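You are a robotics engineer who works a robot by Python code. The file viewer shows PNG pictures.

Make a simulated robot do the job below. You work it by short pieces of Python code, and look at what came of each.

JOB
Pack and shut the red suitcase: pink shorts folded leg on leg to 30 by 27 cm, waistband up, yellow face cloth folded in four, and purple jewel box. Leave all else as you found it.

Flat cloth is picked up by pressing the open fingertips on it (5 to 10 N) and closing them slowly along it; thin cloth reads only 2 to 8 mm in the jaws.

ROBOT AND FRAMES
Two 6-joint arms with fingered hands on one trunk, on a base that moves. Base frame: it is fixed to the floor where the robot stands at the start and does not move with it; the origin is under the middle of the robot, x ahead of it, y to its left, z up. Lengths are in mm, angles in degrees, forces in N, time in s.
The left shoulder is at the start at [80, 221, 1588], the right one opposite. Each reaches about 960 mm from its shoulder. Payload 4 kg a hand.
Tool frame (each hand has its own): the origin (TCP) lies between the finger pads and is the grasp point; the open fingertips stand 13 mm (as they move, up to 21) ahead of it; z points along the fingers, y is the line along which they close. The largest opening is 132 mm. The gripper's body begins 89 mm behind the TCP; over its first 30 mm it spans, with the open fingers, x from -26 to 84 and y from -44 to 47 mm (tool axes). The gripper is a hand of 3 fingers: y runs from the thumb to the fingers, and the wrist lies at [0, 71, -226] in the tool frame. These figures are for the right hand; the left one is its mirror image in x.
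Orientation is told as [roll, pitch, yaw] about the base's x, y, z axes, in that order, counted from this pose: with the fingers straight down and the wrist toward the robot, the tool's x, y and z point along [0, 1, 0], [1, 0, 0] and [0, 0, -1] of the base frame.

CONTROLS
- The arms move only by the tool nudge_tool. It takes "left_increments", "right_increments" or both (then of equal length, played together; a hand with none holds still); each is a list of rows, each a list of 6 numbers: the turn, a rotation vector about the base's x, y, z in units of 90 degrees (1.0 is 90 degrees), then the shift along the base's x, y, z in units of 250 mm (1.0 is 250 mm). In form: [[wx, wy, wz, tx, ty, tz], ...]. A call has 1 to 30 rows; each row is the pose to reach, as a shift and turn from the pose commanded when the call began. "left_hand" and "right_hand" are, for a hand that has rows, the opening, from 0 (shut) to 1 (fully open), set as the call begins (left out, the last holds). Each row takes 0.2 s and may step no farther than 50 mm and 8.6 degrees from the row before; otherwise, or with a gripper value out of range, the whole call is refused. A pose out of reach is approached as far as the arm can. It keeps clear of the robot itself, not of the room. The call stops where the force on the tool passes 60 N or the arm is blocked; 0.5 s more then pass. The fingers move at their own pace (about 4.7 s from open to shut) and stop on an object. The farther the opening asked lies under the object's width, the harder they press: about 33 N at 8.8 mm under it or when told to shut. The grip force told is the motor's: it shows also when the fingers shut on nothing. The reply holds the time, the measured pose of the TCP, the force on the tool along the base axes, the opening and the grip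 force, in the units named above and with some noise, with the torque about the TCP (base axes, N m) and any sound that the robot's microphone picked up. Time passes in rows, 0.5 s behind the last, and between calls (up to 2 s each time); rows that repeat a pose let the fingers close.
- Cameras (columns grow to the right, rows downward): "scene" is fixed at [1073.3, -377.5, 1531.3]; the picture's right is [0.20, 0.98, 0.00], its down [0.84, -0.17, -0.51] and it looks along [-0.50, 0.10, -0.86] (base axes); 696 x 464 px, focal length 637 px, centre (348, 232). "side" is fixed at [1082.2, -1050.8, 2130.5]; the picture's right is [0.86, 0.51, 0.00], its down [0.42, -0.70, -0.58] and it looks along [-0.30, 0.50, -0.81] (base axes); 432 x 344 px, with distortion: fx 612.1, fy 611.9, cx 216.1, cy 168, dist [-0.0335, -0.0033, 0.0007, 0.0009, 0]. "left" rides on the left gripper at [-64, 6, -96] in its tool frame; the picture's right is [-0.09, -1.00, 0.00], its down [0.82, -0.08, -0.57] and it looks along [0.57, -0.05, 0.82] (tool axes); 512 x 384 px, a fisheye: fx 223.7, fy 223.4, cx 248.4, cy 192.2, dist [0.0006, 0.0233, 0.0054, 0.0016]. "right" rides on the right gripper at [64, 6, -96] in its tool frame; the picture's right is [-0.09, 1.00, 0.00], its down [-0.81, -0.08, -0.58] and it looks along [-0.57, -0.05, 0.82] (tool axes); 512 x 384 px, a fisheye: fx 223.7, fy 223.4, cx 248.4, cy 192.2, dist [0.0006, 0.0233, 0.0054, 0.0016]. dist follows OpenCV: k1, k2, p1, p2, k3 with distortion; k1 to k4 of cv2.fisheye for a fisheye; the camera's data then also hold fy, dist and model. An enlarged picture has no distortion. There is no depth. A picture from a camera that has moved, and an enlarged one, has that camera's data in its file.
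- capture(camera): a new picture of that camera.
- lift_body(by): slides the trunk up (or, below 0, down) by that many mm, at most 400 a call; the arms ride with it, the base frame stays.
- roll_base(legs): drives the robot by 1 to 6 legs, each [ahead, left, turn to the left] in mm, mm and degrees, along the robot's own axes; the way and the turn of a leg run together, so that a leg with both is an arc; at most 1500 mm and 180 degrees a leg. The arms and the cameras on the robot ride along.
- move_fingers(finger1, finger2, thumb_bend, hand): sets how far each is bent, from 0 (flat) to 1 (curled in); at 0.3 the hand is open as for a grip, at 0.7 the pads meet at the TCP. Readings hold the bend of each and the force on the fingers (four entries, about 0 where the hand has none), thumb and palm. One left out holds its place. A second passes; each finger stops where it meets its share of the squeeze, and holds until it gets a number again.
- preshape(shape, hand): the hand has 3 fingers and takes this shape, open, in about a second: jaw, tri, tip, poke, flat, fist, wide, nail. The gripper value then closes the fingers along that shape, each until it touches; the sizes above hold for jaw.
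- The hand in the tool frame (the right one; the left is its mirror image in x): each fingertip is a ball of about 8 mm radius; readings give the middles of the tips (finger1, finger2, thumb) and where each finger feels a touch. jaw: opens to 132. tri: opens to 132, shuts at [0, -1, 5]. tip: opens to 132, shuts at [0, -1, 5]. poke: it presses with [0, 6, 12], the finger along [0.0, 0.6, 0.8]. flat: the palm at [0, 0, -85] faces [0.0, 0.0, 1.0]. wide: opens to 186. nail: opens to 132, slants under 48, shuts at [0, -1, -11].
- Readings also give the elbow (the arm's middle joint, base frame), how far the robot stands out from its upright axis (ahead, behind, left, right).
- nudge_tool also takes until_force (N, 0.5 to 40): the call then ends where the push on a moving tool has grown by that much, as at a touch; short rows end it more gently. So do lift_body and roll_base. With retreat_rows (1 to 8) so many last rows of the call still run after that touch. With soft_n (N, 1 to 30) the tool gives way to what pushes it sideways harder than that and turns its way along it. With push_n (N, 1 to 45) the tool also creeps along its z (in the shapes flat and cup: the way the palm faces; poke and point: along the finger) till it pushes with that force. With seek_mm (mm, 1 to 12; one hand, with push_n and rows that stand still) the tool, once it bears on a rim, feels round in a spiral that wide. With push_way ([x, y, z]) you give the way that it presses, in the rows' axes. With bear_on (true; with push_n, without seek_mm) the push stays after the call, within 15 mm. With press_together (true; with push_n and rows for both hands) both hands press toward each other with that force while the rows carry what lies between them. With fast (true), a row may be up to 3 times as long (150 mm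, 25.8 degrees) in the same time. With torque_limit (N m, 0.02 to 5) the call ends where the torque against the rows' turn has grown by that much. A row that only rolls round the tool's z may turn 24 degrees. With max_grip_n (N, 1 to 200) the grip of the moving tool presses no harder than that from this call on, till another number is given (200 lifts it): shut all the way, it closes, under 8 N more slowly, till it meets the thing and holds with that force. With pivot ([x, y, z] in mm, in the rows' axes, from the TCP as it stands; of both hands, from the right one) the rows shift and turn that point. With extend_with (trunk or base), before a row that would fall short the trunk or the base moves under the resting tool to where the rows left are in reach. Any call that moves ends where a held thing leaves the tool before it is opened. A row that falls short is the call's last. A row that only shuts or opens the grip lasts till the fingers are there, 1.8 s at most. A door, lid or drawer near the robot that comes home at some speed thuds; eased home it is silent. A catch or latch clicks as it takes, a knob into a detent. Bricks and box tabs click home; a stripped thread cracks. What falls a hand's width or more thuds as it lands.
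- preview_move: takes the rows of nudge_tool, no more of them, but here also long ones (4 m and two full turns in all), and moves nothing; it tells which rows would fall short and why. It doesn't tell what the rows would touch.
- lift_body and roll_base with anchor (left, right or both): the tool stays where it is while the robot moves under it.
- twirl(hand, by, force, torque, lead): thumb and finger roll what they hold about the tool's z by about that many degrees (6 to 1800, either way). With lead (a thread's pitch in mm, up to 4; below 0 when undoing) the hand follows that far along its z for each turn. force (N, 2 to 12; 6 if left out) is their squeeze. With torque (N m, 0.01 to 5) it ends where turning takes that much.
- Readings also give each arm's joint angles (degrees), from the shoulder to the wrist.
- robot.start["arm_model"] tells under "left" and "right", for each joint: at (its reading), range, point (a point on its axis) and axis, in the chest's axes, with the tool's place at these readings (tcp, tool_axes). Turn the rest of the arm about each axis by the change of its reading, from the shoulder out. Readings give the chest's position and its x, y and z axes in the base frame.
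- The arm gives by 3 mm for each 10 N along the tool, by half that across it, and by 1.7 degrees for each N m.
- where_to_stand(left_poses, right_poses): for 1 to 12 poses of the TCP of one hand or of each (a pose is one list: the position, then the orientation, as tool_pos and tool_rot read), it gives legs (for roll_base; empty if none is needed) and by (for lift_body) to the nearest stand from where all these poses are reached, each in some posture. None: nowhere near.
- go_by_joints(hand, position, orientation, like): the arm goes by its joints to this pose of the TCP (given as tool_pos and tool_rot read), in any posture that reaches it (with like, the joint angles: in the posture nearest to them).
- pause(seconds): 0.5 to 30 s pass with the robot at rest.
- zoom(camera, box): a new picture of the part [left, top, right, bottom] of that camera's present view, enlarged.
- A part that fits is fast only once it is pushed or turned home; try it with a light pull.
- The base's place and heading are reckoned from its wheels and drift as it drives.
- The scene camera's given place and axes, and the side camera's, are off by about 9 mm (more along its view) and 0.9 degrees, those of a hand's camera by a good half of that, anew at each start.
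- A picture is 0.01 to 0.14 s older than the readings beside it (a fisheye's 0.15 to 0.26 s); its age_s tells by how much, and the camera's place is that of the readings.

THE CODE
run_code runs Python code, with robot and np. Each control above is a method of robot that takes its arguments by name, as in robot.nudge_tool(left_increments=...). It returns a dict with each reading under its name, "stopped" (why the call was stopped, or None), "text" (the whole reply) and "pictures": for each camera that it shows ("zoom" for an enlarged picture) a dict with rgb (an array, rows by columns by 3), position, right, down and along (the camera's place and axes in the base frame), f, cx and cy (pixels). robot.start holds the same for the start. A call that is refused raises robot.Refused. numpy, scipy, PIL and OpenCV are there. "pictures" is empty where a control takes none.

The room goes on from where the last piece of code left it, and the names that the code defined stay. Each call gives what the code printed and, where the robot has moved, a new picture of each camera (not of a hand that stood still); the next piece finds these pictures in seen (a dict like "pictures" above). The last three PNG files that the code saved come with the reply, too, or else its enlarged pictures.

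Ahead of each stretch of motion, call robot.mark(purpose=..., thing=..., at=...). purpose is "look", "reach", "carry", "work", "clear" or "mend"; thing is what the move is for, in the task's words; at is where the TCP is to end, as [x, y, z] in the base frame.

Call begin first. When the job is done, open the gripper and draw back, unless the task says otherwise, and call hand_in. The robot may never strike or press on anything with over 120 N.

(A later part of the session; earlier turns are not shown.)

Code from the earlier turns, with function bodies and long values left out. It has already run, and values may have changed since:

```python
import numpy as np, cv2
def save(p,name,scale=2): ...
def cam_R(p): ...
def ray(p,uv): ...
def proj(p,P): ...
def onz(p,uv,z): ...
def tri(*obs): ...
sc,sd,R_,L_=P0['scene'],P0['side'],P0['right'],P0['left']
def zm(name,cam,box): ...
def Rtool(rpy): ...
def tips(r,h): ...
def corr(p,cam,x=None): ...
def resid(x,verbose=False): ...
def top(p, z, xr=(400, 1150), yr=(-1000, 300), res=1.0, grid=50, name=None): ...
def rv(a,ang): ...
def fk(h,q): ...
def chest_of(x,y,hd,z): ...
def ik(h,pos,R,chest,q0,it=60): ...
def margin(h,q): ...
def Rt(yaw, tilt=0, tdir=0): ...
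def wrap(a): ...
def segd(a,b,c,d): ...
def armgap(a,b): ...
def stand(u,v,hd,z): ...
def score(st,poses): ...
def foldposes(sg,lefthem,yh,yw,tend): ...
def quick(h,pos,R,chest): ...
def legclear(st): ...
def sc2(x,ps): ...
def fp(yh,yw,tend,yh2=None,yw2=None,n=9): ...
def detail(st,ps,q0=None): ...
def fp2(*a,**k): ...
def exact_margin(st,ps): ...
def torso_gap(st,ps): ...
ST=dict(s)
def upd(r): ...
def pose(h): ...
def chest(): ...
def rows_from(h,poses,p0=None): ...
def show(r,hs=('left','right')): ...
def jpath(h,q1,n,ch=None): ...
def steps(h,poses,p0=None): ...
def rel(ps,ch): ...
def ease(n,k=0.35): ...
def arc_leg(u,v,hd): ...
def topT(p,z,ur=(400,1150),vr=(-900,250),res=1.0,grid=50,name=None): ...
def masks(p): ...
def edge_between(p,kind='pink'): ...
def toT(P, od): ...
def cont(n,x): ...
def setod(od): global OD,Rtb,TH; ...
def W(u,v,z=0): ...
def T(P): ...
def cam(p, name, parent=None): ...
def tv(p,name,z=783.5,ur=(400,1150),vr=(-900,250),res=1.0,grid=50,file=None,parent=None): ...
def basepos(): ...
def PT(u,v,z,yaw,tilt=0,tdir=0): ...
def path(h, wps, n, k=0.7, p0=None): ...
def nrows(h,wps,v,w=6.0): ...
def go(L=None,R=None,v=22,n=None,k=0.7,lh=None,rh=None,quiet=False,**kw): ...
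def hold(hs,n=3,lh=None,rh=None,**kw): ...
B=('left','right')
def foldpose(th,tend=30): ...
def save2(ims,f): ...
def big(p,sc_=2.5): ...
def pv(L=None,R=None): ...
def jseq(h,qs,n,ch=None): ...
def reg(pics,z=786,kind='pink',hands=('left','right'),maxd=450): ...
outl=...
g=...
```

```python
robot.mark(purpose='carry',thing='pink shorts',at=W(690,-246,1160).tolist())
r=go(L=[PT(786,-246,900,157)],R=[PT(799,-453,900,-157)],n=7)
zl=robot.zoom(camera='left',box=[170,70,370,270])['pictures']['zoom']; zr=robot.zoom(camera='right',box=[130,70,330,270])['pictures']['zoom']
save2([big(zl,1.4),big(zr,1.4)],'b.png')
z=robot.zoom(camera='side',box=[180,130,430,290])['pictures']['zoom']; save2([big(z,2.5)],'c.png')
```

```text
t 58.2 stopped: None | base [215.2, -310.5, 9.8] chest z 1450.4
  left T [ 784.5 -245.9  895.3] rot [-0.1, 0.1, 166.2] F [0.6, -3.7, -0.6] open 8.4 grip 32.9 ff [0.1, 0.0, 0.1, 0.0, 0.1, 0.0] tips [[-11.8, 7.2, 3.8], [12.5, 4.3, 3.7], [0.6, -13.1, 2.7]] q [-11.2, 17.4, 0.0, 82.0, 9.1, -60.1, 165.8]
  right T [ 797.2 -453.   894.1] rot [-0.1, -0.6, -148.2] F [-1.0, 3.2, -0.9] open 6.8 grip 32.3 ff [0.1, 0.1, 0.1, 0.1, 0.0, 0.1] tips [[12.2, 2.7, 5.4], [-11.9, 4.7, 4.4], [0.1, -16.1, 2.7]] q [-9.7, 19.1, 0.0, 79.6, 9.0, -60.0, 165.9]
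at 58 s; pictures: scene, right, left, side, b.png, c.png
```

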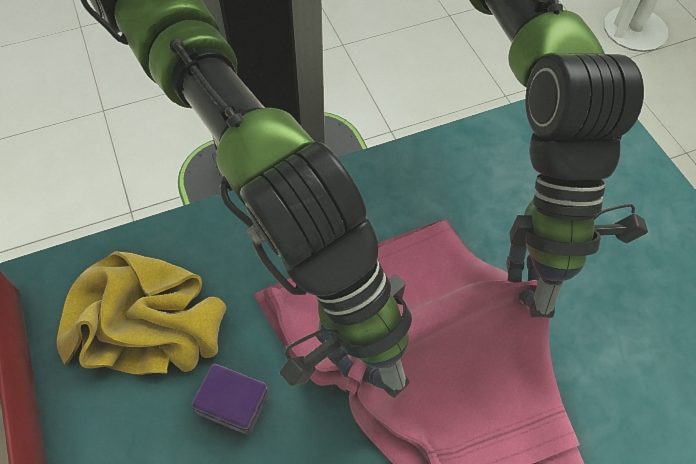

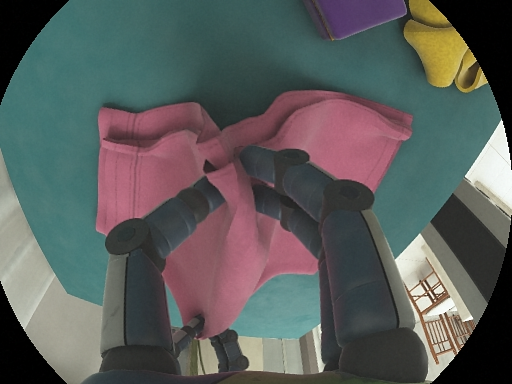

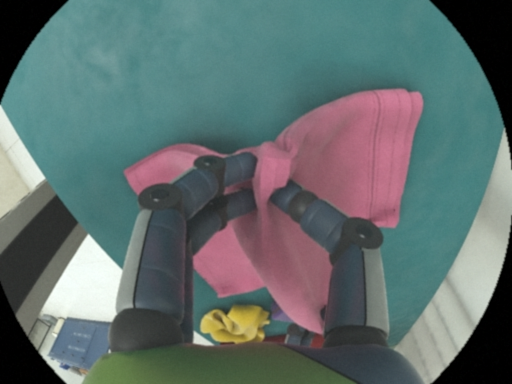

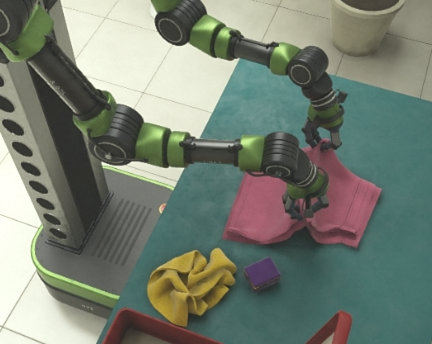

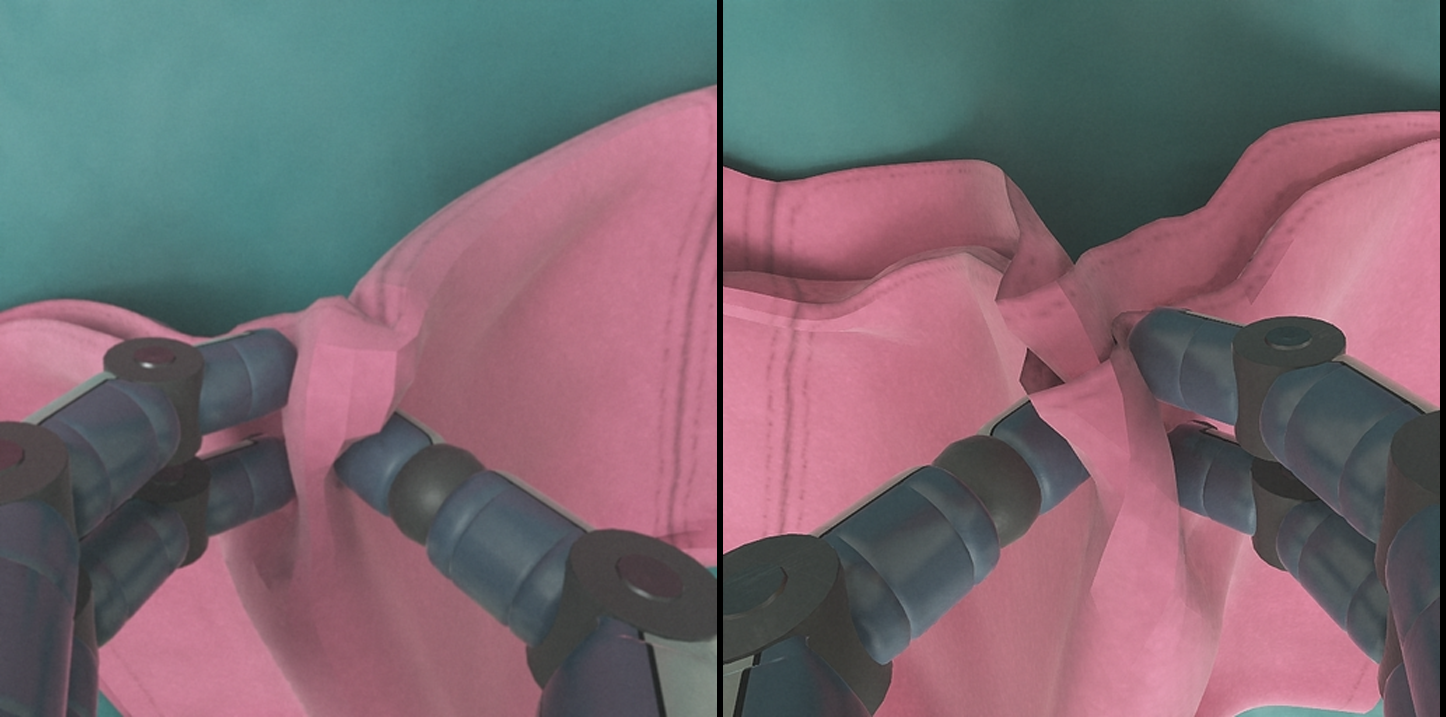

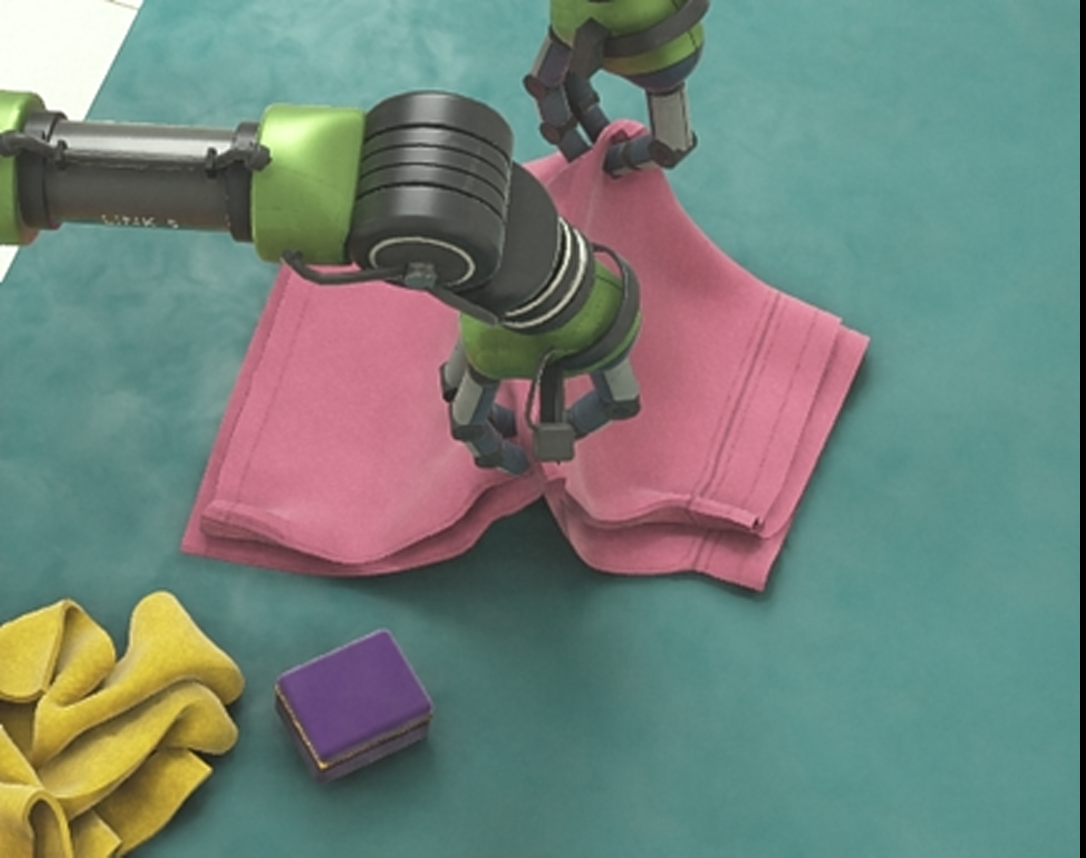

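```python
Lw=[PT(770,-247,1030,154),PT(690,-247,1160,147)]; Rw=[PT(778,-452,1030,-154),PT(692,-452,1160,-147)]
print(pv(Lw,Rw))
r=go(L=Lw,R=Rw,n=14)
```

```text
every row is in reach
t 61.6 stopped: None | base [215.2, -310.5, 9.8] chest z 1450.4
  left T [ 690.3 -245.9 1160.4] rot [0.1, -0.1, 156.5] F [0.5, -2.2, -0.9] open 8.6 grip 32.5 ff [0.0, 0.0, 0.0, 0.0, 0.0, 0.0] tips [[-11.8, 7.2, 3.8], [12.5, 4.3, 3.7], [0.6, -13.1, 2.7]] q [-12.0, 23.6, 0.0, 123.3, 14.3, -108.3, 167.9]
  right T [ 693.2 -452.6 1161.5] rot [0.0, 0.3, -137.5] F [0.0, 2.1, -1.3] open 6.8 grip 33.6 ff [0.0, 0.0, 0.0, 0.0, 0.1, 0.0] tips [[12.3, 4.4, 5.4], [-11.9, 4.7, 4.4], [0.1, -16.1, 2.7]] q [-10.5, 23.3, 0.0, 123.9, 14.8, -108.4, 167.5]
at 62 s; pictures: scene, right, left, side
```

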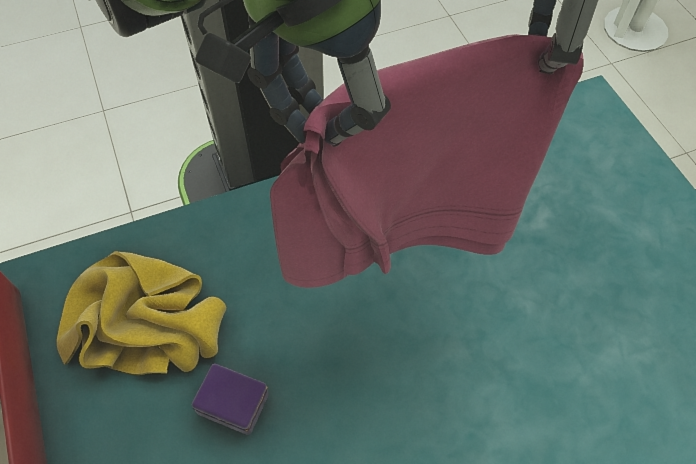

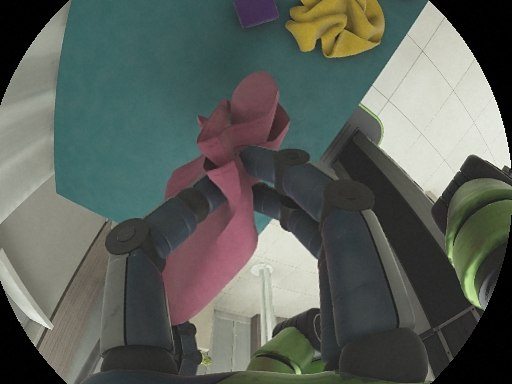

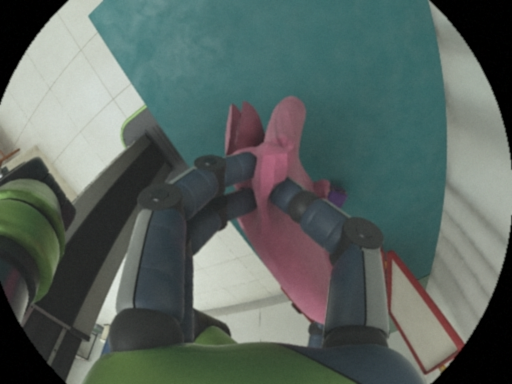

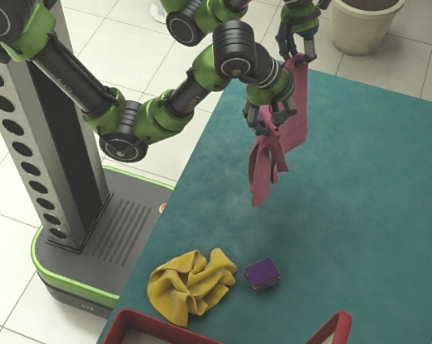

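```python
S4=dict(seen)
z=robot.zoom(camera='side',box=[200,30,360,220])['pictures']['zoom']; z2_=robot.zoom(camera='scene',box=[240,20,600,310])['pictures']['zoom']; save2([big(z,2),big(z2_,1.3)],'a.png')
zl=robot.zoom(camera='left',box=[290,220,480,384])['pictures']['zoom']; save2([big(zl,2)],'b.png'); ZL=zl
zr=robot.zoom(camera='right',box=[160,50,330,220])['pictures']['zoom']; save2([big(zr,1.5)],'c.png')
```

```text
at 64 s; pictures: a.png, b.png, c.png
```

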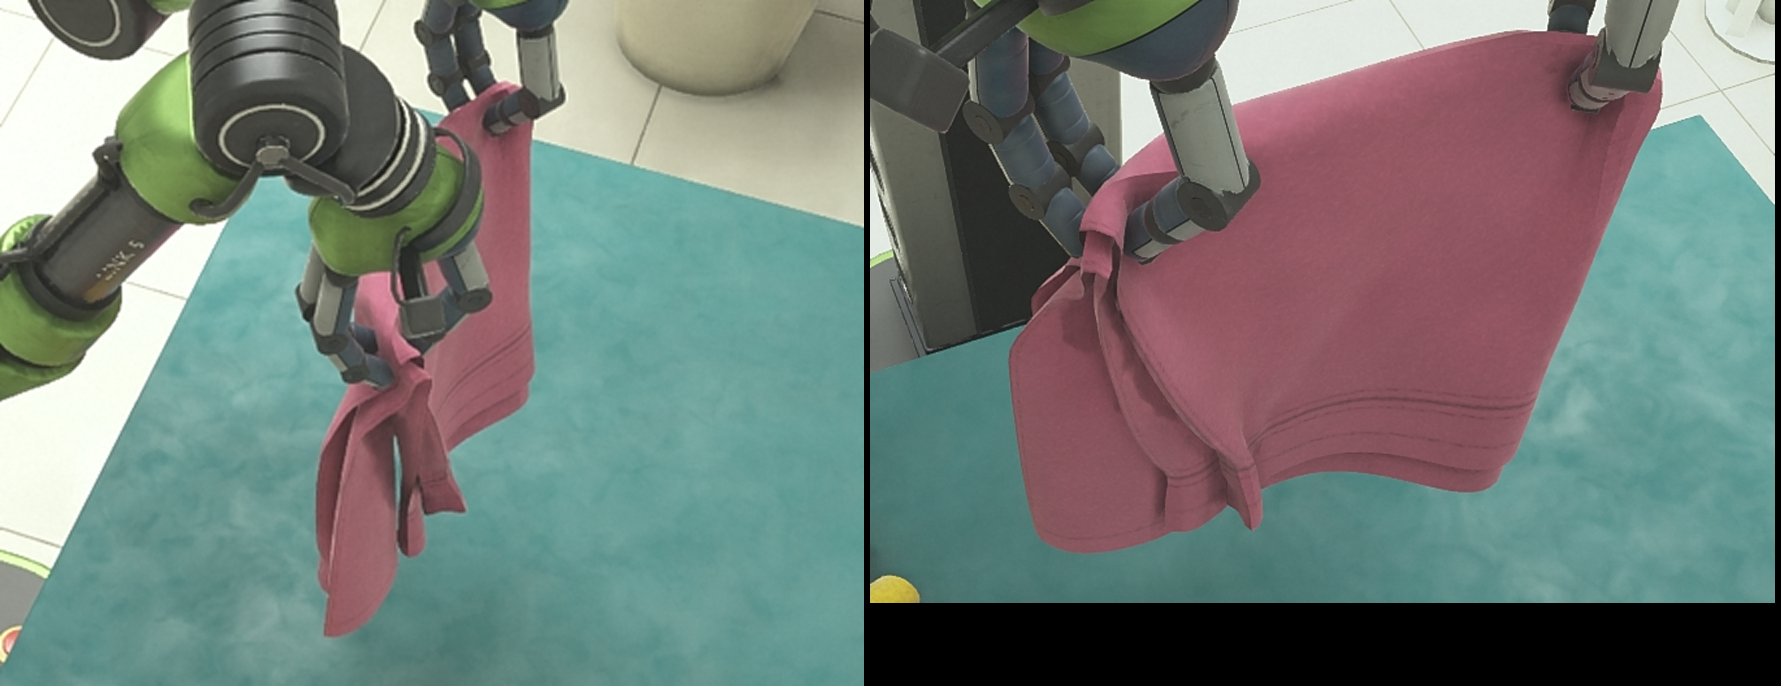

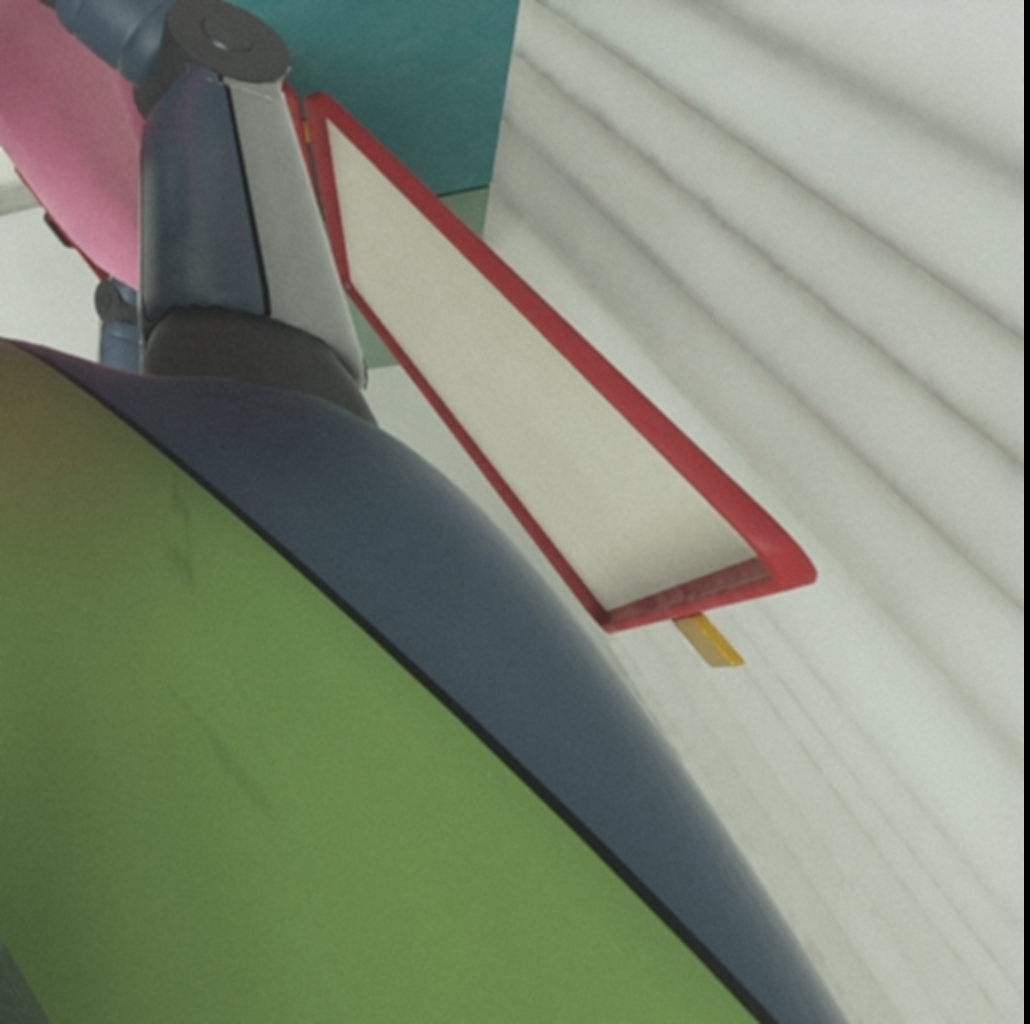

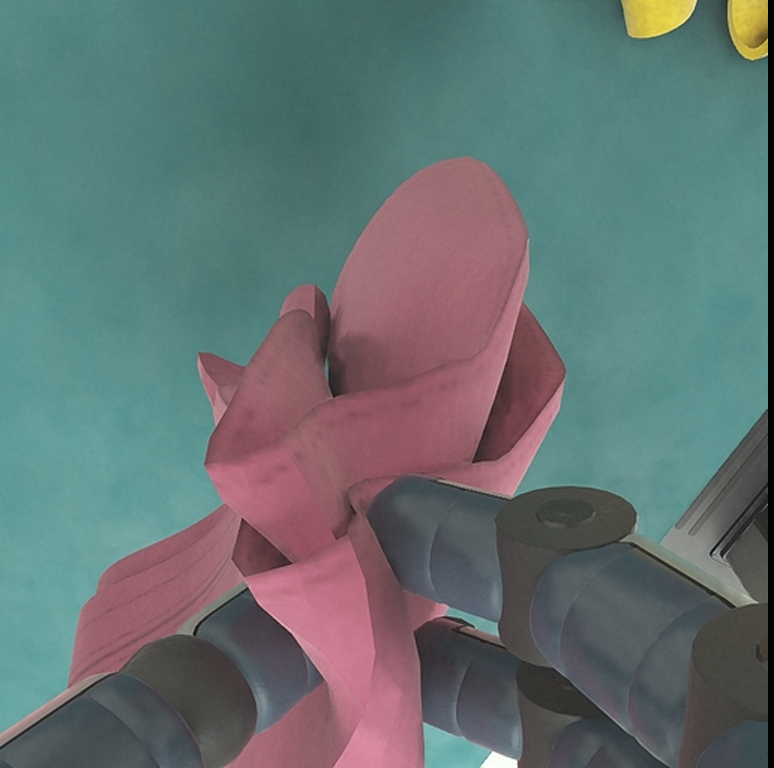

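```python
q=cam(ZL,'left',S4['left'])
def onplane(q,uv,ax,val):
    d=ray(q,uv); o_=np.array(q['position']); return o_+d*((val-o_[ax])/d[:,ax])[:,None]
A=onplane(q,[(307/2,100/2),(322/2,93/2),(785/2,585/2),(817/2,578/2)],1,-803); print(A.round())
for X,uv in((A[0],(345/2,289/2)),(A[2],(607/2,631/2))): print('right', onplane(q,[uv],0,X[0]).round(), onplane(q,[uv],2,X[2]).round())
SDT=cam(sd,'side'); print('lid top by side',onplane(SDT,[(1022/3,932/3),(1052/3,950/3)],1,-805).round())
print('clasp',onplane(q,[(700/2,614/2),(743/2,663/2)],1,-1000).round())
print('table end',onz(q,[(487/2,186/2),(440/2,195/2)],780).round())
print('handle?',onz(q,[(45/2,215/2),(70/2,245/2),(105/2,280/2),(20/2,172/2)],870).round())
print('hem low corner',tri((cam(z,'side'),(327/2,635/2)),(cam(zr,'right',S4['right']),(480/1.5,160/1.5))))
```

```text
[[ 861. -803.  894.]
 [ 878. -803.  891.]
 [ 921. -803. 1233.]
 [ 936. -803. 1231.]]
right [[  861. -1327.   907.]] [[  866. -1368.   894.]]
right [[  921. -1324.  1235.]] [[  931. -1384.  1233.]]
lid top by side [[ 927. -805. 1225.]
 [ 944. -805. 1216.]]
clasp [[  925. -1000.  1236.]
 [  929. -1000.  1257.]]
table end [[ 1152. -1382.   780.]
 [ 1082. -1380.   780.]]
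handle? [[  489.  -963.   870.]
 [  491. -1072.   870.]
 [  502. -1225.   870.]
 [  501.  -836.   870.]]
hem low corner (array([ 688.6, -497.2,  930.3]), [0.5, 0.5])
at 64 s; pictures: none, as the robot has not moved
```

```python
robot.mark(purpose='carry',thing='pink shorts',at=W(570,-1008,815).tolist())
leg=arc_leg(156,-1120,0.0); print(leg)
r=upd(robot.roll_base(legs=[leg])); show(r); print(basepos().round(1))
```

```text
[-4.1807099795722, -773.7530437239025, -0.5413848678822718]
t 68.3 stopped: None | base [347.2, -1091.1, 10.0] chest z 1450.4
  left T [  693.4 -1032.3  1160. ] rot [0.2, -0.1, 156.4] F [-0.1, -1.9, -0.5] open 8.6 grip 33.3 ff [0.0, 0.1, 0.0, 0.1, 0.0, 0.0] tips [[-11.8, 7.2, 3.8], [12.5, 4.3, 3.7], [0.6, -13.1, 2.7]] q [-12.1, 23.6, 0.0, 123.2, 14.2, -108.3, 167.9]
  right T [  695.4 -1238.8  1161.2] rot [0.2, 0.0, -137.7] F [0.1, 1.5, -0.9] open 6.8 grip 33.3 ff [0.0, 0.0, 0.0, 0.0, 0.0, 0.0] tips [[12.3, 4.4, 5.4], [-11.9, 4.7, 4.4], [0.1, -16.1, 2.7]] q [-10.6, 23.3, 0.0, 123.9, 14.6, -108.5, 167.5]
[ 1.6120e+02 -1.1379e+03  7.0000e-01  1.4504e+03]
at 68 s; pictures: scene, right, left, side
```

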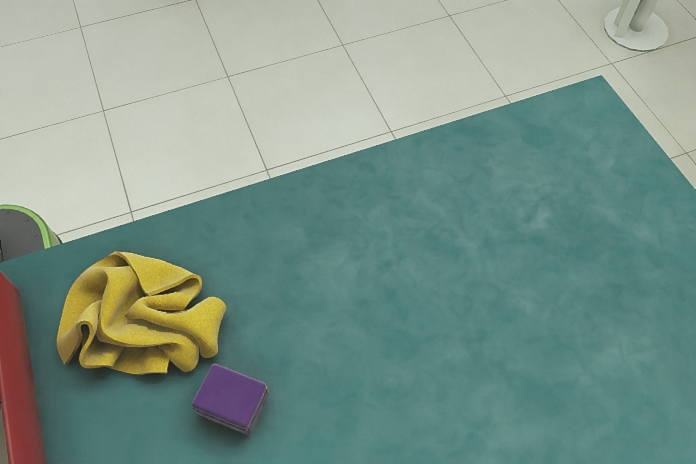

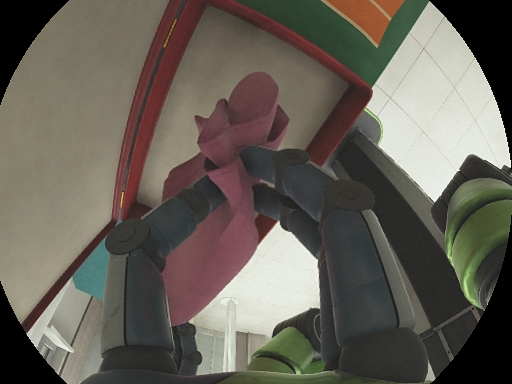

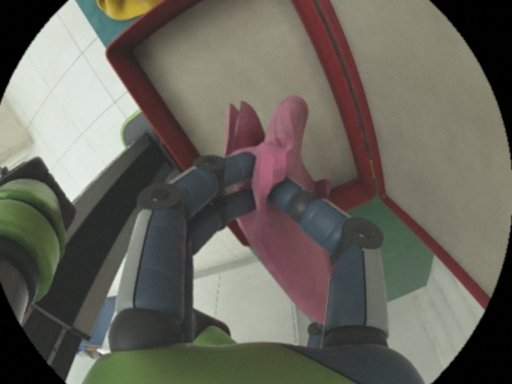

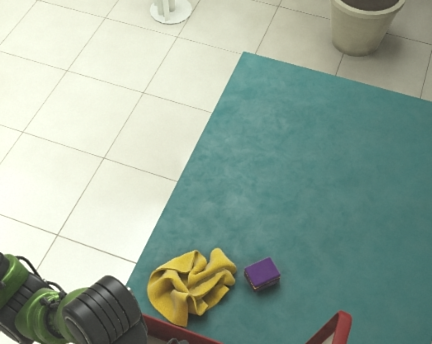

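```python
S5=dict(seen)
kw=dict(ur=(420,950),vr=(-1400,-720),res=0.9)
save2([tv(S5[c],c,z=888,**kw) for c in('left','right')],'a.png')
save2([tv(S5[c],c,z=786,**kw) for c in('left','right')],'b.png')
save2([tv(sd,'side',z=888,**kw),tv(S5['scene'],'scene',z=888,**kw)],'c.png')
```

```text
at 68 s; pictures: a.png, b.png, c.png
```

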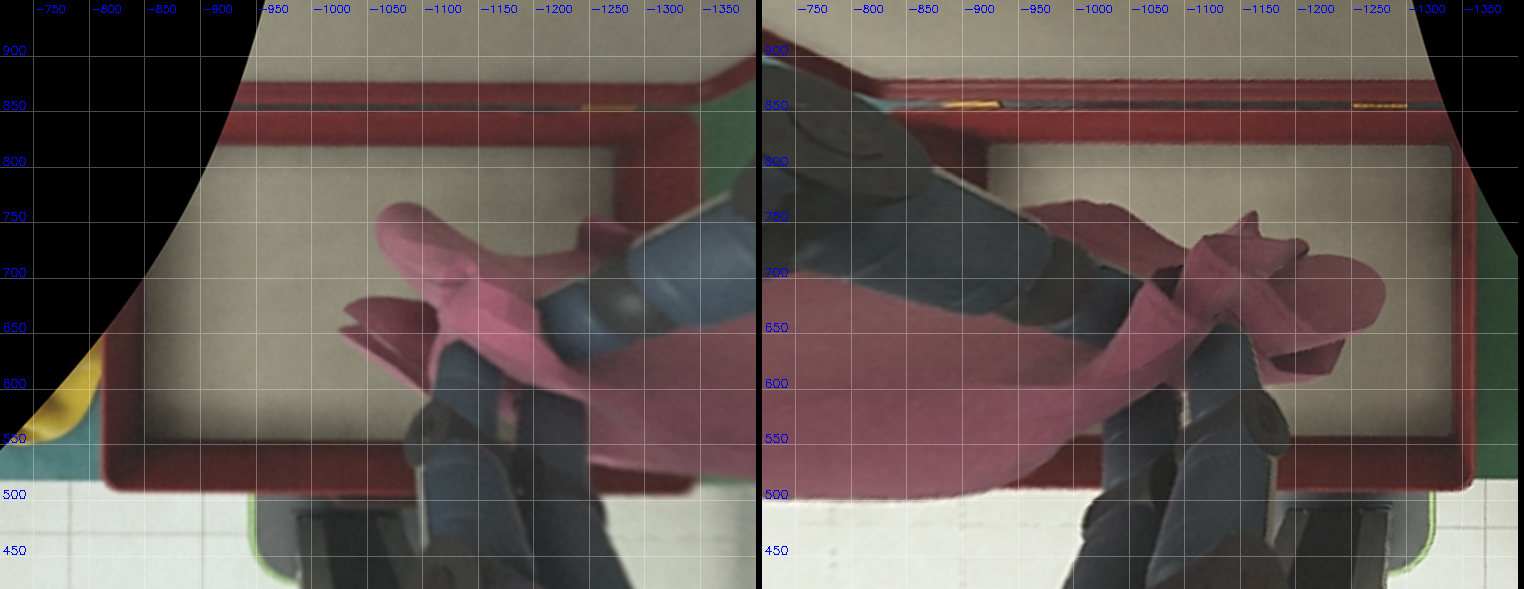

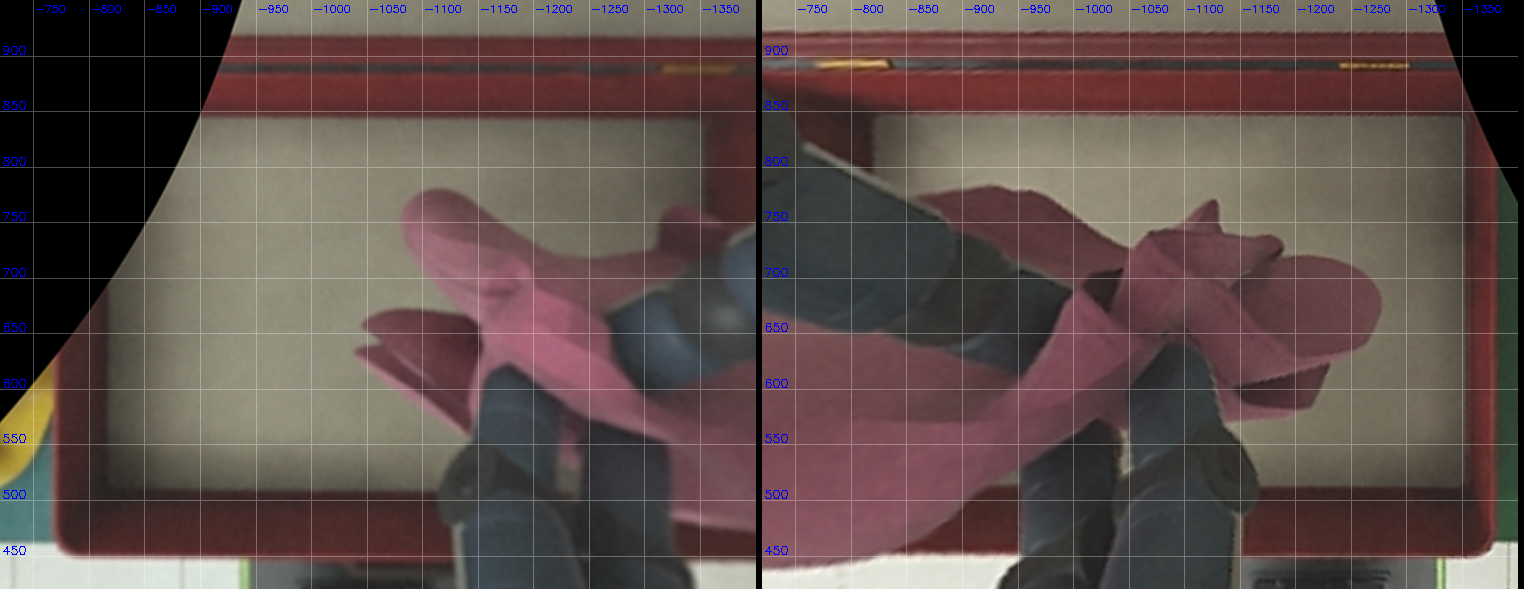

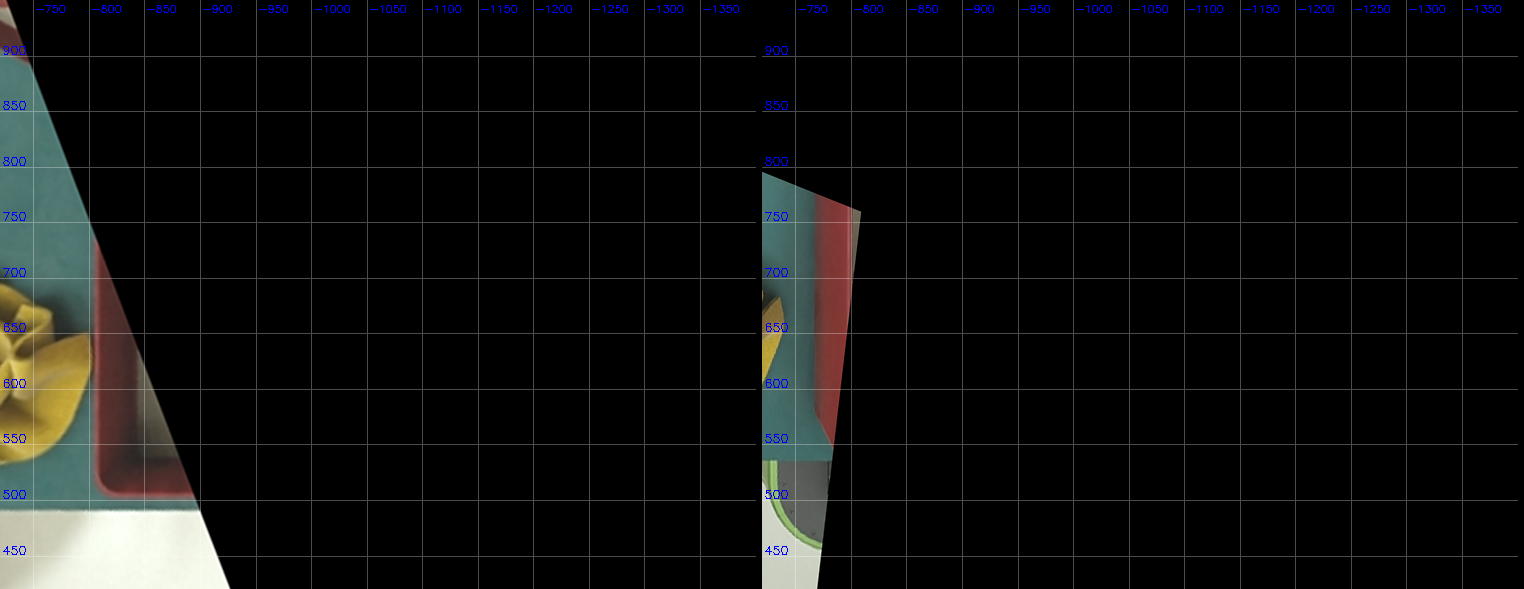

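```python
bp=basepos(); q0={h:ST[h+'_joint angles'] for h in B}
def pair(u,vl,z,yl,tilt,yr=None): return PT(u,vl,z,yl,tilt,180),PT(u+1,vl-206,z,-(yl if yr is None else yr),tilt,180)
seq=[pair(745,-1050,1120,152,8),pair(775,-1060,1070,155,14),pair(825,-1065,1022,156,15),pair(770,-1035,990,156,15),pair(690,-1022,915,155,15),pair(630,-1020,855,153,15),pair(594,-1020,820,152,12)]
detail(bp,seq,q0); print(pv([a for a,b in seq],[b for a,b in seq]))
```

```text
l e0 re 275 elz1113 q[-14  20 116   8 -90 168] r e0 re 286 elz1109 q[ -8  19 118  11 -91 165] gap 206
 l e0 re 247 elz1101 q[-16  16 110   4 -74 169] r e0 re 261 elz1097 q[ -7  14 113  10 -75 163] gap 206
 l e0 re 184 elz1110 q[-15  19  96   4 -62 168] r e0 re 199 elz1104 q[ -6  17 100  11 -64 161] gap 206
 l e0 re 223 elz1086 q[-13   9 105   6 -60 166] r e0 re 227 elz1086 q[-11   8 106   7 -61 165] gap 206
 l e0 re 241 elz1074 q[-14  -5 109   7 -50 164] r e0 re 240 elz1074 q[-16  -5 109   3 -50 168] gap 206
 l e0 re 234 elz1078 q[-16 -15 107   8 -40 162] r e0 re 232 elz1078 q[-19 -14 107   2 -39 170] gap 206
 l e0 re 223 elz1082 q[-17 -18 105   9 -37 161] r e0 re 221 elz1081 q[-21 -17 104   2 -37 170] gap 206
every row is in reach
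at 71 s; pictures: scene, side
```

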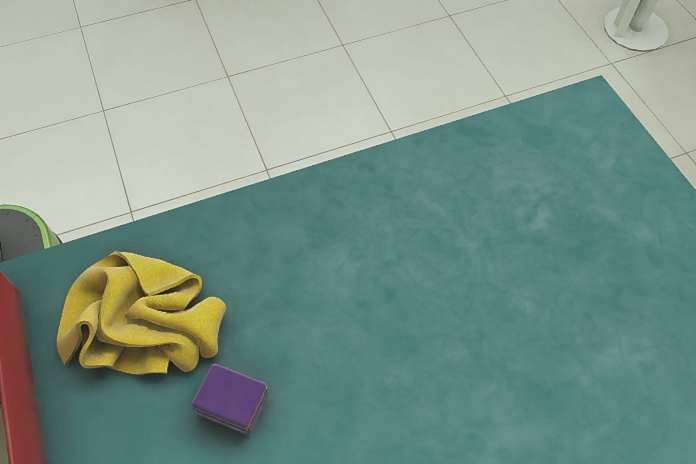

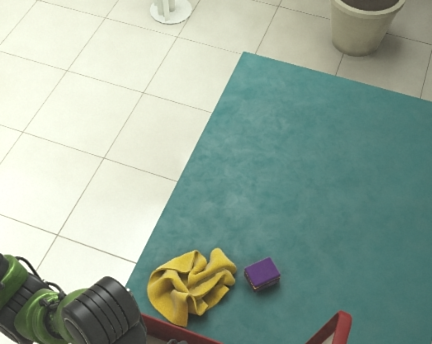

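```python
seq=[pair(725,-1048,1110,151,5),pair(748,-1058,1060,154,10),pair(822,-1065,1026,156,15)]
r=go(L=[a for a,b in seq],R=[b for a,b in seq],n=11)
```

```text
t 74.0 stopped: None | base [347.3, -1091.2, 10.0] chest z 1450.4
  left T [  821.4 -1066.7  1026.4] rot [-6.4, 13.7, 164.4] F [0.7, -1.7, -0.6] open 8.8 grip 32.5 ff [0.0, 0.0, 0.0, 0.1, 0.0, 0.0] tips [[-11.8, 7.2, 3.8], [12.5, 4.3, 3.7], [0.6, -13.1, 2.7]] q [-15.5, 18.7, 0.0, 98.3, 3.4, -63.0, 168.5]
  right T [  822.7 -1272.7  1026.2] rot [6.2, 13.6, -145.9] F [-0.1, 1.2, -1.5] open 6.8 grip 32.8 ff [0.0, 0.0, 0.1, 0.0, 0.0, 0.0] tips [[12.0, 2.9, 4.8], [-11.9, 4.7, 4.4], [0.1, -16.1, 2.7]] q [-6.3, 16.6, 0.0, 101.5, 10.8, -65.0, 160.7]
at 74 s; pictures: scene, right, left, side
```

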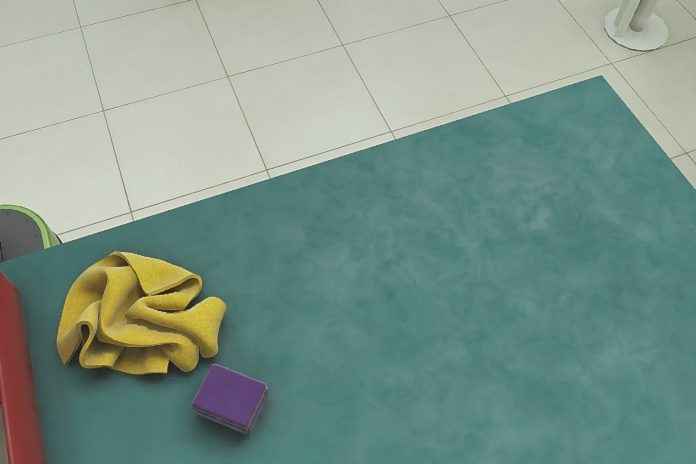

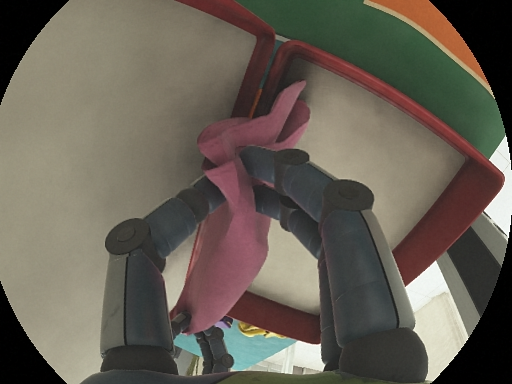

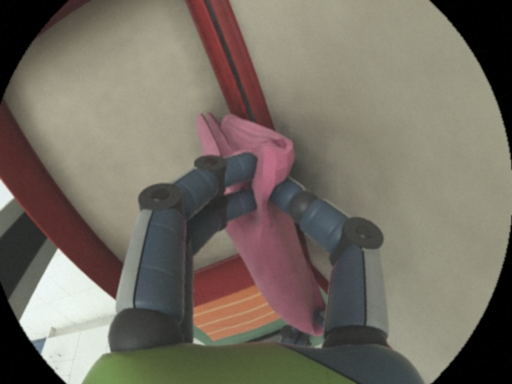

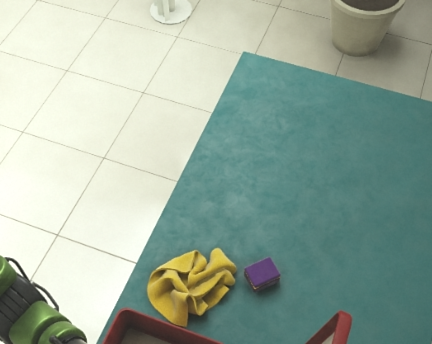

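```python
seq=[pair(800,-1050,1006,156,15),pair(760,-1032,980,156,15),pair(700,-1022,922,155,15)]
r=go(L=[a for a,b in seq],R=[b for a,b in seq],n=11,k=0.4)
zl=robot.zoom(camera='left',box=[150,20,400,270])['pictures']['zoom']; zr=robot.zoom(camera='right',box=[110,20,360,270])['pictures']['zoom']
save2([big(zl,1.4),big(zr,1.4)],'b.png')
```

```text
t 78.2 stopped: None | base [347.3, -1091.2, 10.0] chest z 1450.5
  left T [  699.8 -1021.8   922. ] rot [-6.4, 13.7, 163.8] F [1.2, -1.8, 0.0] open 8.8 grip 33.3 ff [0.1, 0.0, 0.0, 0.1, 0.0, 0.0] tips [[-11.8, 7.2, 3.8], [12.5, 4.3, 3.7], [0.6, -13.1, 2.7]] q [-13.3, -4.2, 0.0, 108.9, 6.8, -50.9, 164.1]
  right T [  700.7 -1227.5   922.2] rot [6.3, 13.5, -145.0] F [0.2, 0.6, 0.4] open 6.8 grip 33.1 ff [0.1, 0.1, 0.0, 0.0, 0.0, 0.1] tips [[12.0, 2.9, 4.8], [-11.9, 4.7, 4.4], [0.1, -16.1, 2.7]] q [-15.6, -3.7, 0.0, 108.5, 3.8, -51.0, 167.8]
at 78 s; pictures: scene, right, left, side, b.png
```

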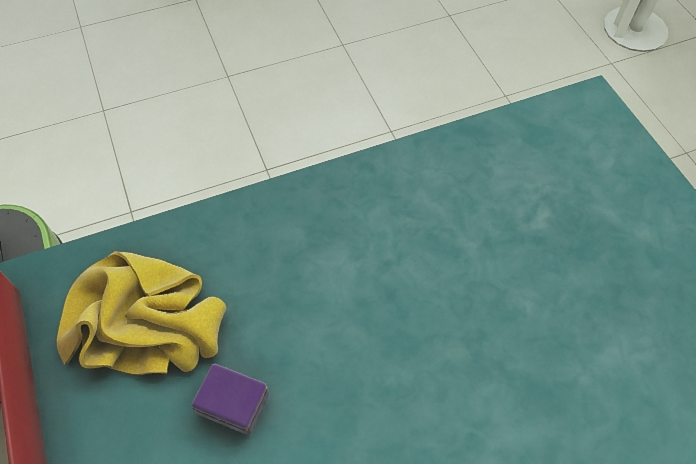

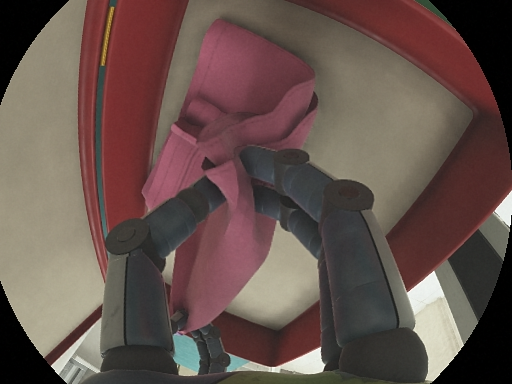

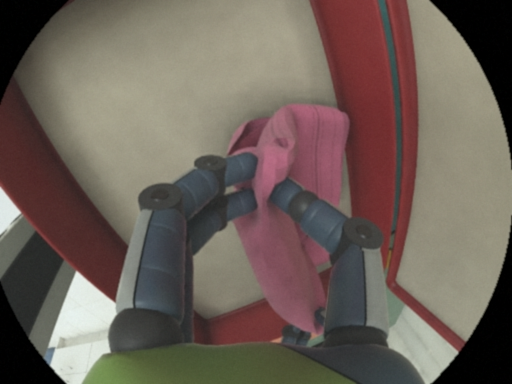

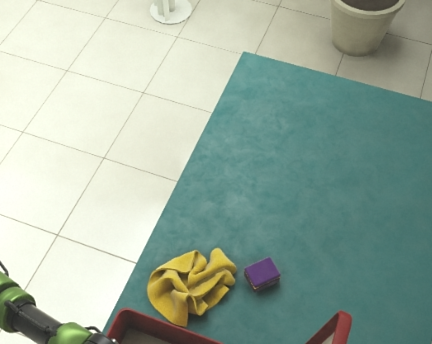

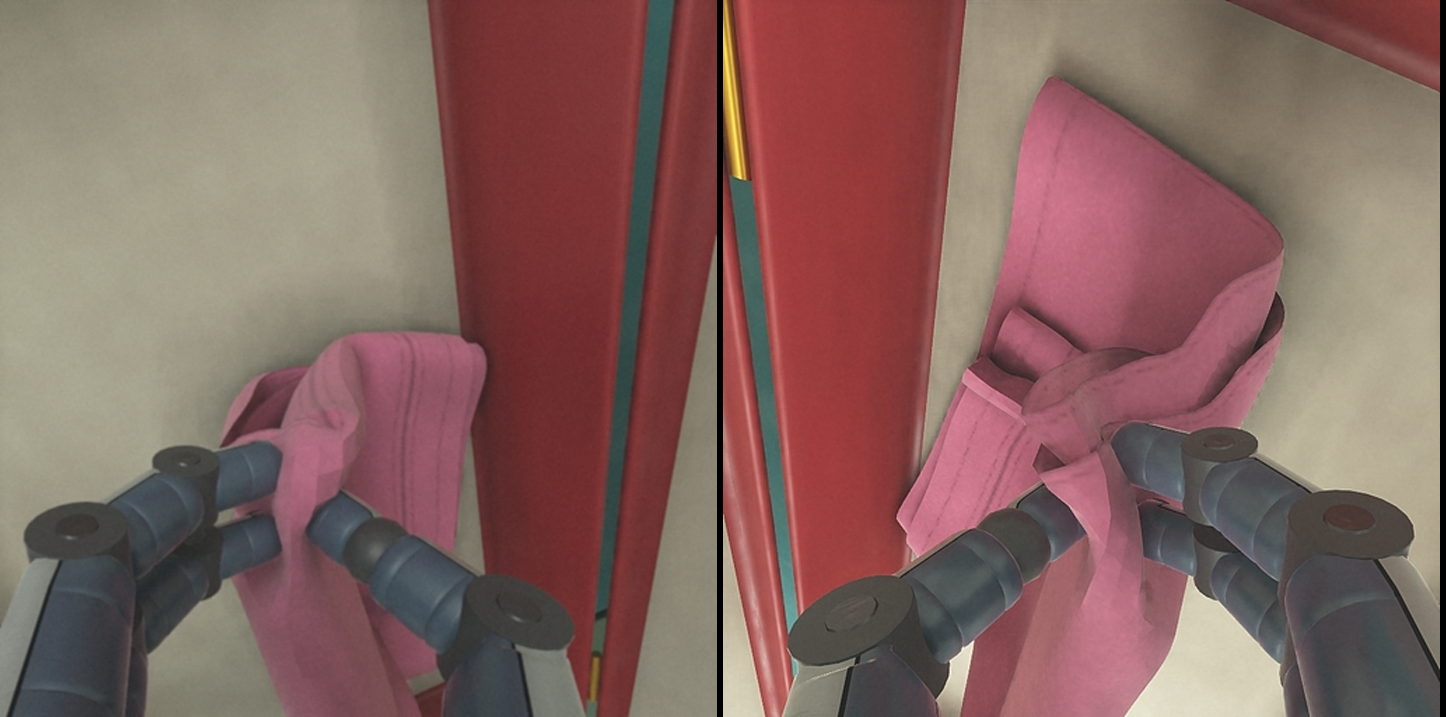

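```python
seq=[pair(645,-1020,876,154,15),pair(605,-1020,840,152,14),pair(594,-1020,819,152,12)]
r=go(L=[a for a,b in seq],R=[b for a,b in seq],n=11,k=0.6)
zl=robot.zoom(camera='left',box=[150,40,450,340])['pictures']['zoom']; zr=robot.zoom(camera='right',box=[60,20,360,320])['pictures']['zoom']
save2([big(zl,1.4),big(zr,1.4)],'b.png')
```

```text
t 81.1 stopped: None | base [347.3, -1091.2, 10.0] chest z 1450.5
  left T [  594.5 -1019.9   819.7] rot [-5.8, 10.6, 160.5] F [2.0, -1.5, 1.8] open 8.9 grip 33.1 ff [0.1, 0.1, 0.1, 0.0, 0.0, 0.0] tips [[-11.8, 7.2, 3.8], [12.5, 4.3, 3.7], [0.6, -13.1, 2.7]] q [-16.6, -17.9, 0.0, 105.1, 9.0, -36.9, 161.0]
  right T [  594.7 -1226.    819.4] rot [5.8, 10.6, -142.4] F [0.8, 1.6, 0.2] open 6.8 grip 33.0 ff [0.0, 0.0, 0.1, 0.1, 0.0, 0.0] tips [[12.0, 2.9, 4.8], [-11.9, 4.7, 4.4], [0.1, -16.1, 2.7]] q [-21.1, -17.2, 0.0, 104.6, 1.3, -36.4, 170.9]
at 81 s; pictures: scene, right, left, side, b.png
```

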